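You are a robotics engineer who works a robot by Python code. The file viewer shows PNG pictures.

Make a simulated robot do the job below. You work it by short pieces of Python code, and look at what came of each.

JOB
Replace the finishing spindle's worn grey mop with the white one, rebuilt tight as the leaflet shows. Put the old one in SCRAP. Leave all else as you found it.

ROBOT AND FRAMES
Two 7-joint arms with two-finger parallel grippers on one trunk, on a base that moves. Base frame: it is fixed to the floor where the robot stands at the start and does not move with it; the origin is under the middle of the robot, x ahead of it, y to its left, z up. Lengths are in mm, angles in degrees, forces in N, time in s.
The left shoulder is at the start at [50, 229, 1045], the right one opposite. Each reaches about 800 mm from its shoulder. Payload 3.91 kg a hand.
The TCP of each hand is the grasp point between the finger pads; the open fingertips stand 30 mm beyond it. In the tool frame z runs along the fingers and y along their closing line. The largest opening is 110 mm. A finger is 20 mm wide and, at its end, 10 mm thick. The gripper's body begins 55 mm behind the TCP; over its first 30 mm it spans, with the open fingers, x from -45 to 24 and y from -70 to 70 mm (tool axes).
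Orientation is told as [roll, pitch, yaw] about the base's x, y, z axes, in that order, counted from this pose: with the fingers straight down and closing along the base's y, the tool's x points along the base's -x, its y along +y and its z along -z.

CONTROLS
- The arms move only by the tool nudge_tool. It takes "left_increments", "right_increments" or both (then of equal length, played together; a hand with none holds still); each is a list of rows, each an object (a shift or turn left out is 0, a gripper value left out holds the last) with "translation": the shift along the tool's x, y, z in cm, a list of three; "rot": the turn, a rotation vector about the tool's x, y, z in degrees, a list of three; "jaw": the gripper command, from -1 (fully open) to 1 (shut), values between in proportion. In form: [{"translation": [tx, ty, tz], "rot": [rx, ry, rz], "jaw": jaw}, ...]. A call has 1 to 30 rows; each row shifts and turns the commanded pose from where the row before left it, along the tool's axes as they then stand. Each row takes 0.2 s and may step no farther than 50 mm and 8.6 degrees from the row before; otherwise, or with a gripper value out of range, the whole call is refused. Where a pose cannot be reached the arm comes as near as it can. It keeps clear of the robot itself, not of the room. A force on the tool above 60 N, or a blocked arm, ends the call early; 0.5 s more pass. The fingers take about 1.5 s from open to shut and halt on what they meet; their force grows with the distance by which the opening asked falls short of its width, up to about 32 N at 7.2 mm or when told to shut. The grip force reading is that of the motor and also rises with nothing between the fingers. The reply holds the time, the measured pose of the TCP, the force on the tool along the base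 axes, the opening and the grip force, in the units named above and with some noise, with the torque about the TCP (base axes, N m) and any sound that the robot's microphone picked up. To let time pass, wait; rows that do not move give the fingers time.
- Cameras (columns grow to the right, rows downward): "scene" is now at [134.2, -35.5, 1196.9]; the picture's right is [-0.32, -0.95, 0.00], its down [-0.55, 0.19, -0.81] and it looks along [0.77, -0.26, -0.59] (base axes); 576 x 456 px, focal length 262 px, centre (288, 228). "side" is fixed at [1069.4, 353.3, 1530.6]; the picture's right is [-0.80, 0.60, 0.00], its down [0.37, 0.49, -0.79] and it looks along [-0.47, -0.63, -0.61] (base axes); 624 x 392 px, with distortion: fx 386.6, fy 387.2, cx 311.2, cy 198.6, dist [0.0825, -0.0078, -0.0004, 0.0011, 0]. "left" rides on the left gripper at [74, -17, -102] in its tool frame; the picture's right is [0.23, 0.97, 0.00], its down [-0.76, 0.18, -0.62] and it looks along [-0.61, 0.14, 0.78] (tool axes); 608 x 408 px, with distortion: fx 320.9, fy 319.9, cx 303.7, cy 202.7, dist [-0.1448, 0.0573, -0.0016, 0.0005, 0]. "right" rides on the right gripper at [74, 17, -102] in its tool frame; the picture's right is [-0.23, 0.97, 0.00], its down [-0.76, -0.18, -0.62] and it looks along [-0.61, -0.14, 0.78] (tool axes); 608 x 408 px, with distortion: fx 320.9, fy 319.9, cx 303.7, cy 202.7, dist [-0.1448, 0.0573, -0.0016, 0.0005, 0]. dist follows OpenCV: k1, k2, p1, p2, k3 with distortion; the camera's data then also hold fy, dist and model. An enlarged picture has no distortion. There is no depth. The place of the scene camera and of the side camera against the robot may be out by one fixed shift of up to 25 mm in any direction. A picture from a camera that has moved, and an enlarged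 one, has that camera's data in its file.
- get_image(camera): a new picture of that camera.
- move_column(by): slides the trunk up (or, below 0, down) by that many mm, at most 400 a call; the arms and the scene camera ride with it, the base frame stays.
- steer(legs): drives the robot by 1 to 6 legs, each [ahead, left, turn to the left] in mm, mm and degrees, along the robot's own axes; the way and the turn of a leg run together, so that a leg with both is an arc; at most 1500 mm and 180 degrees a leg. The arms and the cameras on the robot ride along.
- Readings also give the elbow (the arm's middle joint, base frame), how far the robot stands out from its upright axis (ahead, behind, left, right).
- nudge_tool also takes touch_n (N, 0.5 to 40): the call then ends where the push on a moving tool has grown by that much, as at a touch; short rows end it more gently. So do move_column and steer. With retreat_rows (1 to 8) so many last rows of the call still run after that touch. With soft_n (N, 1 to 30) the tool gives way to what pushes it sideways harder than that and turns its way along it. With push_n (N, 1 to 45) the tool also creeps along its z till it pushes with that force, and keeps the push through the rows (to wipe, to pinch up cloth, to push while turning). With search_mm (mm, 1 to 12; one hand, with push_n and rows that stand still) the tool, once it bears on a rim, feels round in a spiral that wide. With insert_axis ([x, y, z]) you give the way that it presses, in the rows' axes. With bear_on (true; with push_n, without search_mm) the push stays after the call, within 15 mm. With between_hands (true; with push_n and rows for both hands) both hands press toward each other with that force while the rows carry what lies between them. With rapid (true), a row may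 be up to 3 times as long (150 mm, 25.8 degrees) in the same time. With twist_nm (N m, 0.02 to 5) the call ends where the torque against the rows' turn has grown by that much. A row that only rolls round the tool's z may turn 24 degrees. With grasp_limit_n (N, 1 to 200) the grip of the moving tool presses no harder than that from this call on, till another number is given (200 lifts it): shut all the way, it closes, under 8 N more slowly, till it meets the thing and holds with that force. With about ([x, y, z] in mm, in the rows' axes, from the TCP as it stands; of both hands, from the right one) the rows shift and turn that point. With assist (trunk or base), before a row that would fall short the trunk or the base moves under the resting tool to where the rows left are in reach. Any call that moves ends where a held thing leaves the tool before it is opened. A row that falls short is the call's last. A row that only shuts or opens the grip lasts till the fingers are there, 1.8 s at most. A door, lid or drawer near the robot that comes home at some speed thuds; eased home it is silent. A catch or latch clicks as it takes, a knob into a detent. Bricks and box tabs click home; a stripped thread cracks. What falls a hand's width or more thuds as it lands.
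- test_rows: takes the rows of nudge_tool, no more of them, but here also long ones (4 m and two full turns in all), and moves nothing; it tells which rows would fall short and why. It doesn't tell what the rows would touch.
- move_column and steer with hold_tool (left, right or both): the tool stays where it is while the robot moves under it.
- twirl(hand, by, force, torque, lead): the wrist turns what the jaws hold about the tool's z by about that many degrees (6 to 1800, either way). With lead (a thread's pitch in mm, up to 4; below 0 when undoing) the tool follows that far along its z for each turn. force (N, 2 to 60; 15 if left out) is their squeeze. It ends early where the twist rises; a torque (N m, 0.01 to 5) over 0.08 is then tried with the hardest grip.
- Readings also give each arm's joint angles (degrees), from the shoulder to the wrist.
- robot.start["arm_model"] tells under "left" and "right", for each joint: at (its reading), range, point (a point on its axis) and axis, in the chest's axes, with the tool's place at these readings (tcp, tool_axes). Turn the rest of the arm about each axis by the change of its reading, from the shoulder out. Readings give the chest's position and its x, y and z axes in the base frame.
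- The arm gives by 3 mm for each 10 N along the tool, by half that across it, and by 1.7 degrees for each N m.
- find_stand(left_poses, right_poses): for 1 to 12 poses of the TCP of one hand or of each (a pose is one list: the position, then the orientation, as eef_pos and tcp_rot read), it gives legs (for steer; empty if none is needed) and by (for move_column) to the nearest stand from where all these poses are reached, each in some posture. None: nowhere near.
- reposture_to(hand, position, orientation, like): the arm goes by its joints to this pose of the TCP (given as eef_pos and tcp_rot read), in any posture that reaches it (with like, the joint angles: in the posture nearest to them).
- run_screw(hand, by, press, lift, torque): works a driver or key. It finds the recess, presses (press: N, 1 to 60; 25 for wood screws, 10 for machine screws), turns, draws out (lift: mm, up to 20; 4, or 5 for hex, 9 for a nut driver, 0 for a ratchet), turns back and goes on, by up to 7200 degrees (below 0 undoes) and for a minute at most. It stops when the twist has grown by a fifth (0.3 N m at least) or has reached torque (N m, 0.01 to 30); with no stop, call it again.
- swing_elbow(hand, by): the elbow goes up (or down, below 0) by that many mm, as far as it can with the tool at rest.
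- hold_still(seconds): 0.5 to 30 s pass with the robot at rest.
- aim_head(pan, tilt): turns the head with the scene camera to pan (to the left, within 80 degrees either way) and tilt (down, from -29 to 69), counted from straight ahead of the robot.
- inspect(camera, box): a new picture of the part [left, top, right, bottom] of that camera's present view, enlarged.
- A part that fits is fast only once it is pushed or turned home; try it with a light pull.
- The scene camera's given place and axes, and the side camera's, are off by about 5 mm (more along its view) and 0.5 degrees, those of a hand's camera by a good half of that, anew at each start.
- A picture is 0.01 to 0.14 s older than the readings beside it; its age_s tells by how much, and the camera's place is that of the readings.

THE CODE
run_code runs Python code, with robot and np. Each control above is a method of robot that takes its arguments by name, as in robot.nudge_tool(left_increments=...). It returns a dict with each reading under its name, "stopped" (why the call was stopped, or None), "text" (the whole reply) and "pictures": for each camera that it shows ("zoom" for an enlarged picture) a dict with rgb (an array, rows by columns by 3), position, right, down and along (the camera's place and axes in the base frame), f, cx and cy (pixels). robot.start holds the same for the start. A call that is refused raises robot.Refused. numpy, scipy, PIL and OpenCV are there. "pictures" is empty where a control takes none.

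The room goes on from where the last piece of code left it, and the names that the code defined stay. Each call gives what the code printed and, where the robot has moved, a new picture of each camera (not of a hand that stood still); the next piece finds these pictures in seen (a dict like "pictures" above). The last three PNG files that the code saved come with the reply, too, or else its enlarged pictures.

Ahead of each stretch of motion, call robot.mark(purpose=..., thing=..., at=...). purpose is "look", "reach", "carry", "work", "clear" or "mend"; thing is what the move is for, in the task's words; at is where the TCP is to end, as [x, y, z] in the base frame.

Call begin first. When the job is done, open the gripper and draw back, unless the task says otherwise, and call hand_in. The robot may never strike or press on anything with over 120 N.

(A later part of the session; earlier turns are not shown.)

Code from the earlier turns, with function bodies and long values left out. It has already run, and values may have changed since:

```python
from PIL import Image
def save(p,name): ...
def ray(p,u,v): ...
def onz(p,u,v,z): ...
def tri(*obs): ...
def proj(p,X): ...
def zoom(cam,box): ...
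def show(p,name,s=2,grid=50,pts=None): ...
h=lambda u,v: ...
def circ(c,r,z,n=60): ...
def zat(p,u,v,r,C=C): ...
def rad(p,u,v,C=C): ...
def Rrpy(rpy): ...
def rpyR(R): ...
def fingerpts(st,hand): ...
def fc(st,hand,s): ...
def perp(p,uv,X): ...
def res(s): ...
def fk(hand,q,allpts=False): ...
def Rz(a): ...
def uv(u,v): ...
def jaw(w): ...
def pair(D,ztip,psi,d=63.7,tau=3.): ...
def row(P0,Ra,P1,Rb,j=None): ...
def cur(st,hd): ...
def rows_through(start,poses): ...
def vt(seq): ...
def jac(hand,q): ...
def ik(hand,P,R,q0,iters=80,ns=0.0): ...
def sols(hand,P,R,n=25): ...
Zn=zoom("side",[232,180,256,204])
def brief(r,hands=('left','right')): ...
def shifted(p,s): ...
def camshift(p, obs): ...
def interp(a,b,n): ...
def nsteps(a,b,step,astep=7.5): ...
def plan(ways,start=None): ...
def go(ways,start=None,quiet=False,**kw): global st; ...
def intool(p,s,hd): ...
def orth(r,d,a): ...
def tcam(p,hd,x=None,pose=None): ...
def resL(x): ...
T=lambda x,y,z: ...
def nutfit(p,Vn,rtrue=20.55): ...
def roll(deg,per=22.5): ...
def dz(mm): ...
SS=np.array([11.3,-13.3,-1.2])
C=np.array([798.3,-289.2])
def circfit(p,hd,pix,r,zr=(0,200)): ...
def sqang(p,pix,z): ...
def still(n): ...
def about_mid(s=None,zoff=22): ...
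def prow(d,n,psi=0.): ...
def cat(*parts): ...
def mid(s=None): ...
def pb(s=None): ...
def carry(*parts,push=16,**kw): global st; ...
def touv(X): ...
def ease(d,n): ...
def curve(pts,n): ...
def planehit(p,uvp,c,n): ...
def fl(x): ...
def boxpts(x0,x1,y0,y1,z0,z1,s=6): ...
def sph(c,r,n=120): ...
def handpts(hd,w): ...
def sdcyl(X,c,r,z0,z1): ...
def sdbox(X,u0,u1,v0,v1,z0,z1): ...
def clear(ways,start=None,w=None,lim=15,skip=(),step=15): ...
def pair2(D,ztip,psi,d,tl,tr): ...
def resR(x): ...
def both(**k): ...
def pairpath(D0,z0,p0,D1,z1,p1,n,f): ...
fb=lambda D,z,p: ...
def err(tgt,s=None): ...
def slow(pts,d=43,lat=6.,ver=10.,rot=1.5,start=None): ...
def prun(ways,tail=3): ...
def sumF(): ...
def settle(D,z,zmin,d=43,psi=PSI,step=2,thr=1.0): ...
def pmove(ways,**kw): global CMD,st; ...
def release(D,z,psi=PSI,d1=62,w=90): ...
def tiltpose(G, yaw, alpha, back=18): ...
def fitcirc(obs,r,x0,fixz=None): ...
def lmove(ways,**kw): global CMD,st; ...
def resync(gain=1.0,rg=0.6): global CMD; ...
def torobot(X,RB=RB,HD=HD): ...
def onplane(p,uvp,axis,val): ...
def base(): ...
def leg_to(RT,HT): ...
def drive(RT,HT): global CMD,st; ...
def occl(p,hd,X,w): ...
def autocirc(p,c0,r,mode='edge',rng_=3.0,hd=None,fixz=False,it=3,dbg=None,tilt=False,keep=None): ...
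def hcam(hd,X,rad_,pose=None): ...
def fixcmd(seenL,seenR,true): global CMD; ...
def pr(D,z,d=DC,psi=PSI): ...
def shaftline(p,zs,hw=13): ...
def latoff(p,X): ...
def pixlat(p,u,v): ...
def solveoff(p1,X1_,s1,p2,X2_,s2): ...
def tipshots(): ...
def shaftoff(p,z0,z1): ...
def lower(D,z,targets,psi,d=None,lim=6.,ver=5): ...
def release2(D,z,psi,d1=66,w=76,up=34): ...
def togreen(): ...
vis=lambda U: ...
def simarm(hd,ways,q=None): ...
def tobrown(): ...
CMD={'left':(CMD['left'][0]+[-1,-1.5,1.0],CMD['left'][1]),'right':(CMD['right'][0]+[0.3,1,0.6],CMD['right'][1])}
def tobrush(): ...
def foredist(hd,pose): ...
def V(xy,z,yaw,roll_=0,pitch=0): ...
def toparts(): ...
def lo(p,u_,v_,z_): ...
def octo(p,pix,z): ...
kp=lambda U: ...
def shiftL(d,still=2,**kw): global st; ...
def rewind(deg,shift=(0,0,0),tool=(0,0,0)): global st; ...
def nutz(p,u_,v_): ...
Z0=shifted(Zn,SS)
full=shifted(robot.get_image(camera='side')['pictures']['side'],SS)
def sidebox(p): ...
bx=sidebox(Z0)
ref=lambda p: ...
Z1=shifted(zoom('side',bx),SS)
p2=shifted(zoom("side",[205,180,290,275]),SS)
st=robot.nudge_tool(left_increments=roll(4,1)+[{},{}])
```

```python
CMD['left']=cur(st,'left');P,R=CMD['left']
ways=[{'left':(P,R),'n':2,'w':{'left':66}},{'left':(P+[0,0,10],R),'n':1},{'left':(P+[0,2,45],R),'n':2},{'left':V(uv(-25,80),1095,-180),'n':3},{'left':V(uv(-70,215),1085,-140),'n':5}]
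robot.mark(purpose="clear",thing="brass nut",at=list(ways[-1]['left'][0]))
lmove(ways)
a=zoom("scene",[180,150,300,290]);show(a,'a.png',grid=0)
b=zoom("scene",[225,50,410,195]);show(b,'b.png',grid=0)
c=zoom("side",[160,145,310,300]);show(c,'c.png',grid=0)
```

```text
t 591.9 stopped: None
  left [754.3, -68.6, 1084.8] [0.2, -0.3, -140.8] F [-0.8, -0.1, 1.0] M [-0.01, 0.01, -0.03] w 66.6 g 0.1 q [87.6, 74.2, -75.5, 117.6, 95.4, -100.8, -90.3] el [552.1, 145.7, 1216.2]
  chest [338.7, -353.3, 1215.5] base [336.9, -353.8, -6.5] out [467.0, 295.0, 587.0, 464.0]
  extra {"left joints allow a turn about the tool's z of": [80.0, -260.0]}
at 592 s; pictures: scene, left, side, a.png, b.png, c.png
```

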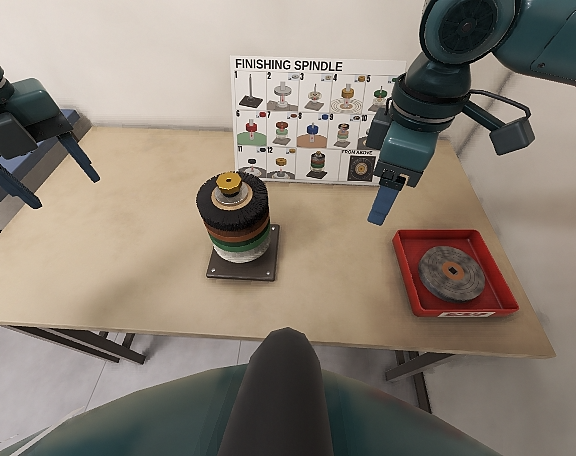

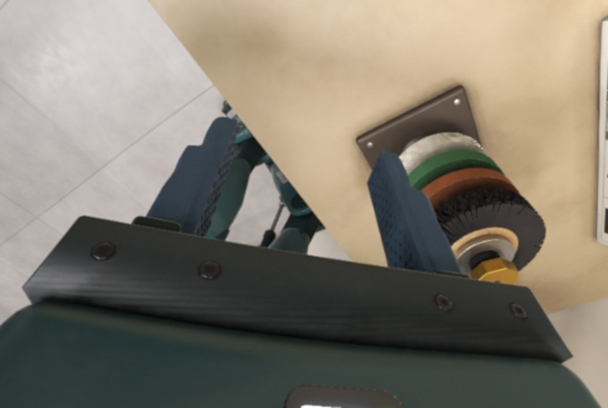

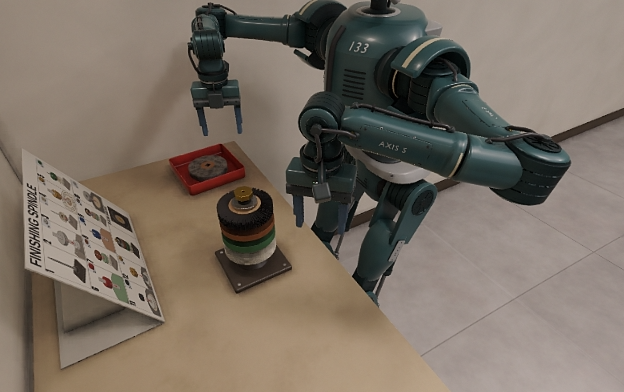

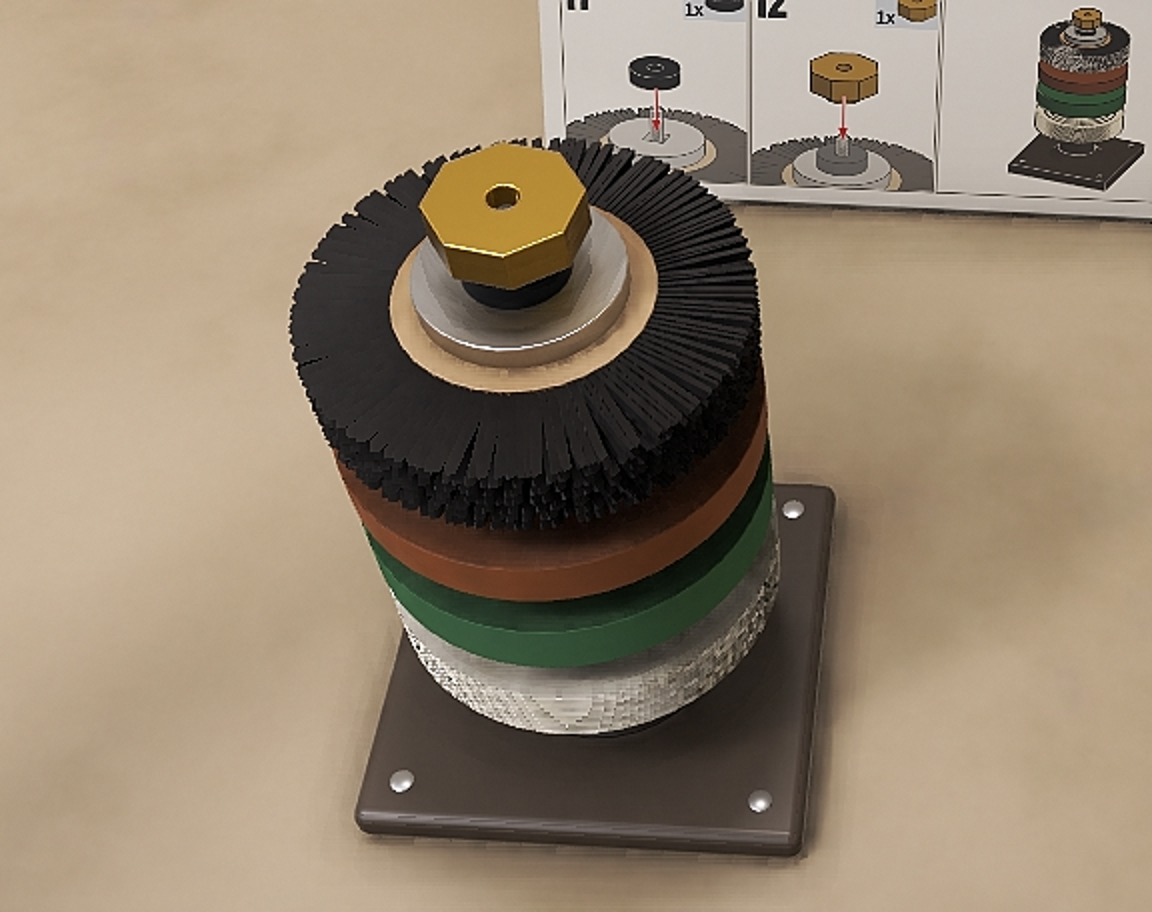

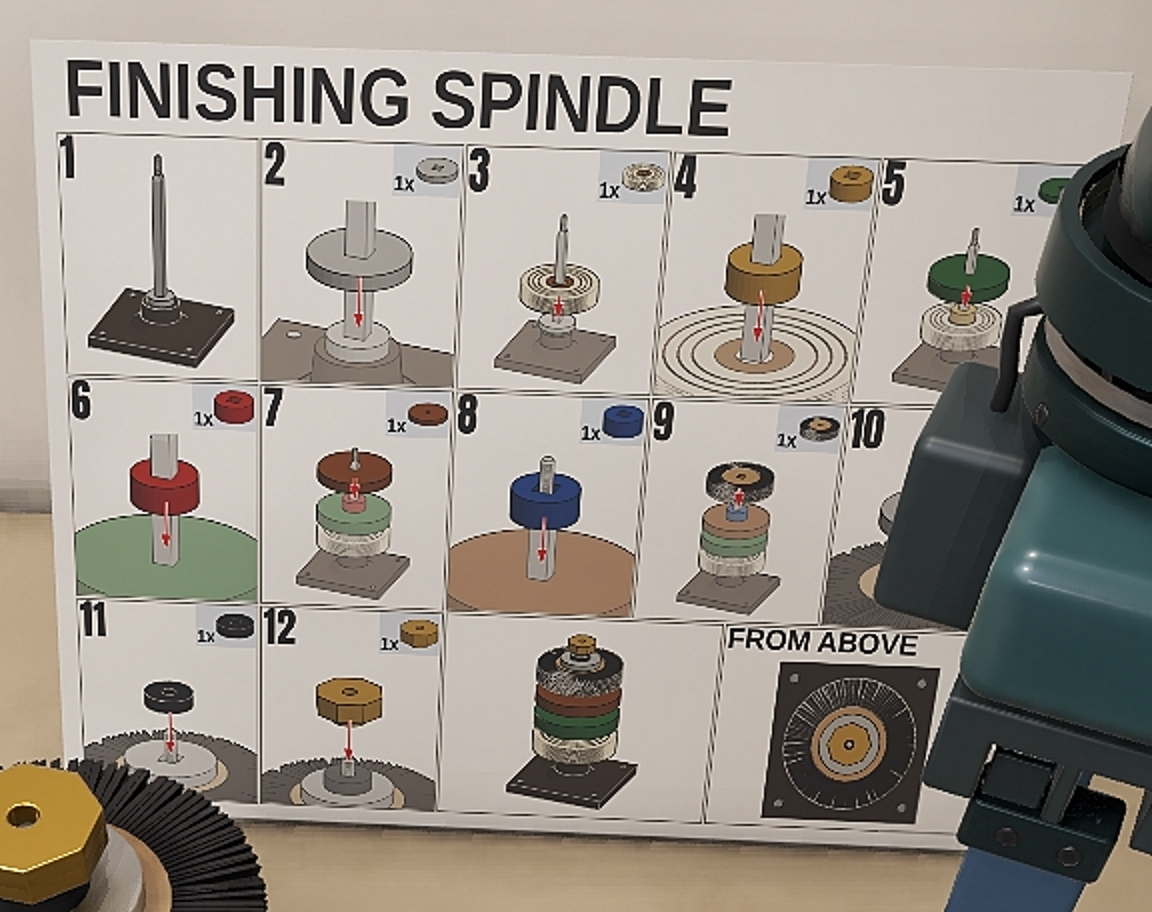

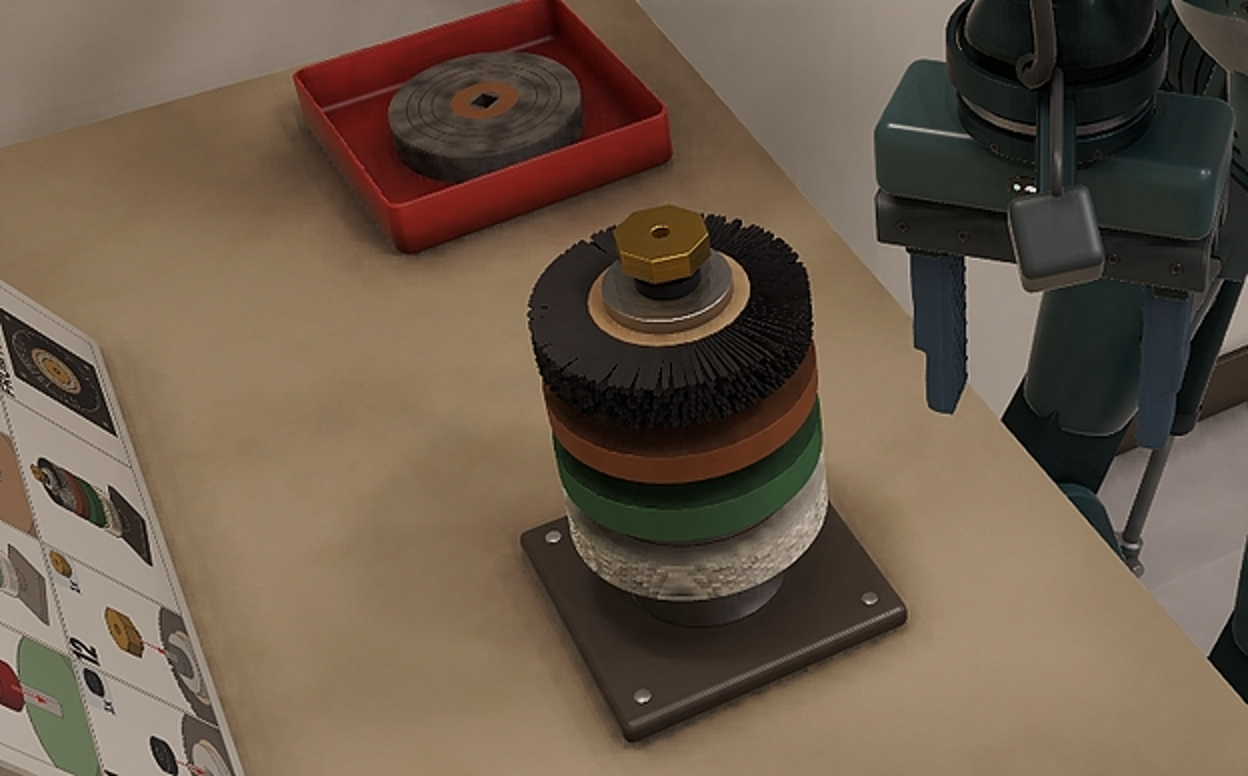

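```python
a=robot.start['pictures']['side']['rgb'];b=robot.get_image(camera='side')['pictures']['side']['rgb']
Image.fromarray(np.vstack([a[120:392,0:420],b[120:392,0:420]])).resize((840,1088),Image.BICUBIC).save('a.png')
Z1=shifted(zoom('side',bx),SS);show(Z1,'b.png',grid=0,pts=ref(Z1))
```

```text
at 592 s; pictures: a.png, b.png
```

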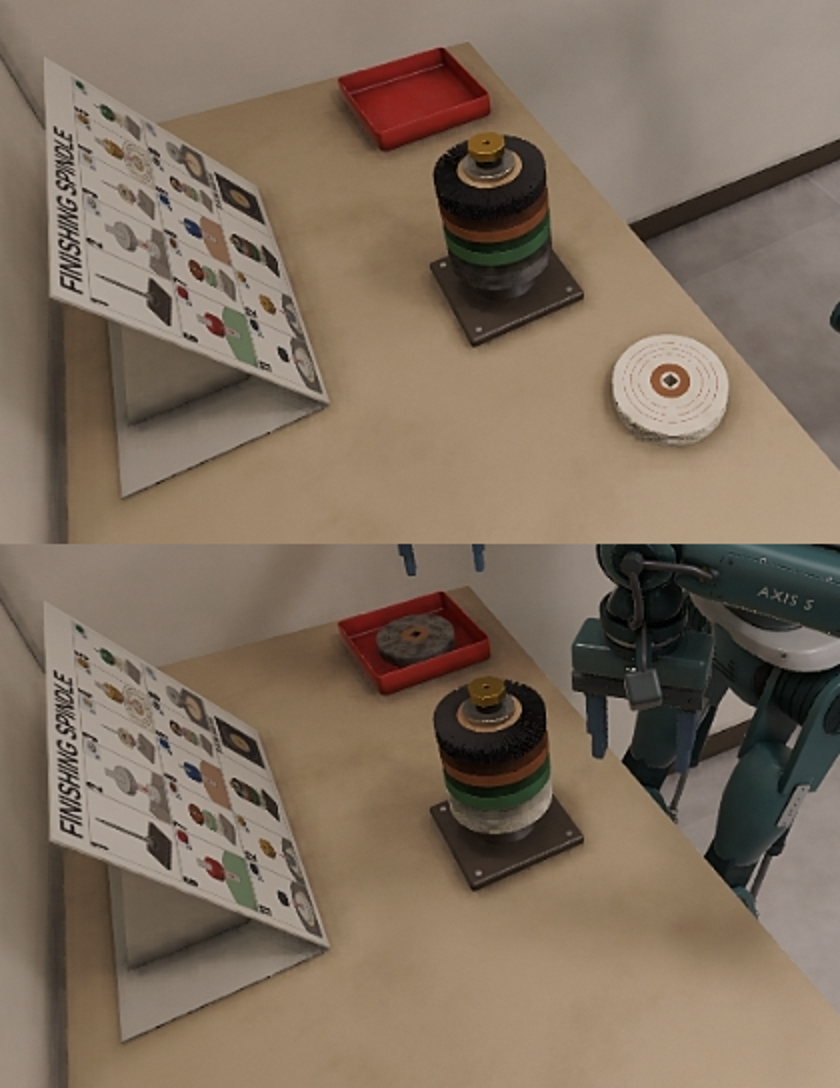

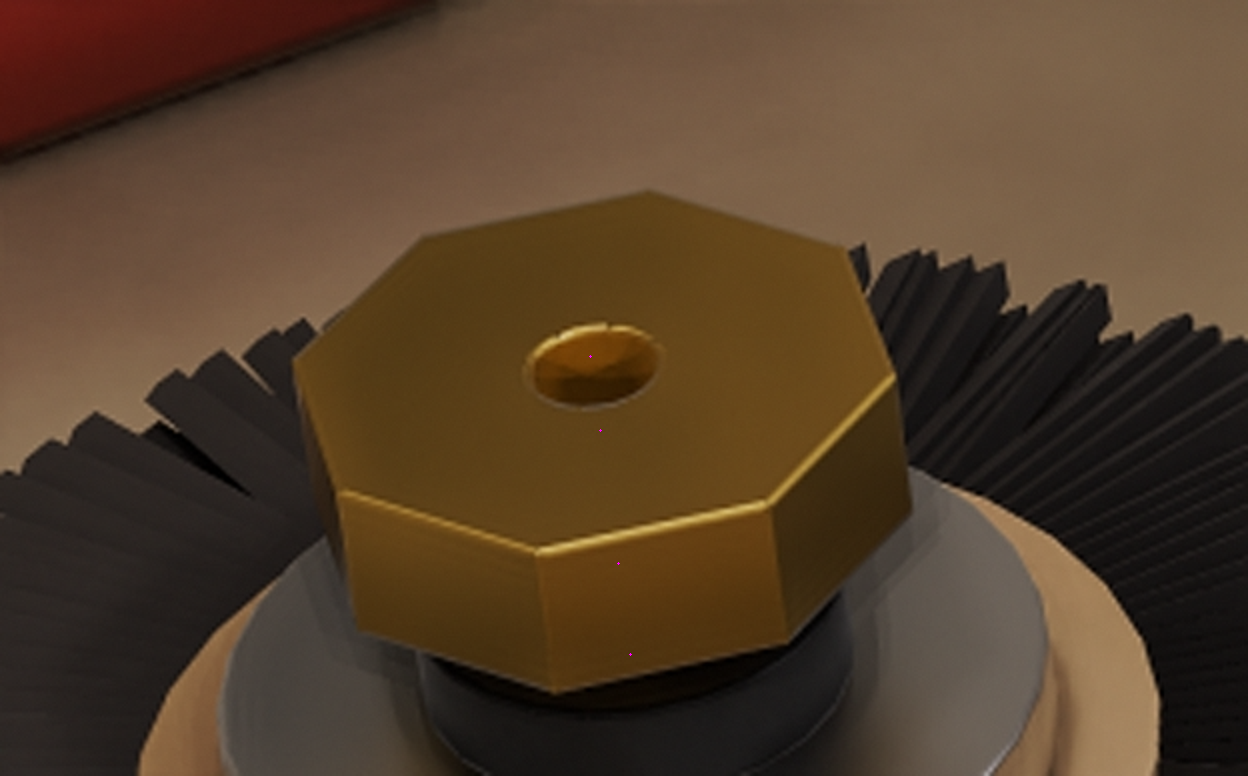

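Request:
hand_in()

```text
Handed in.
```

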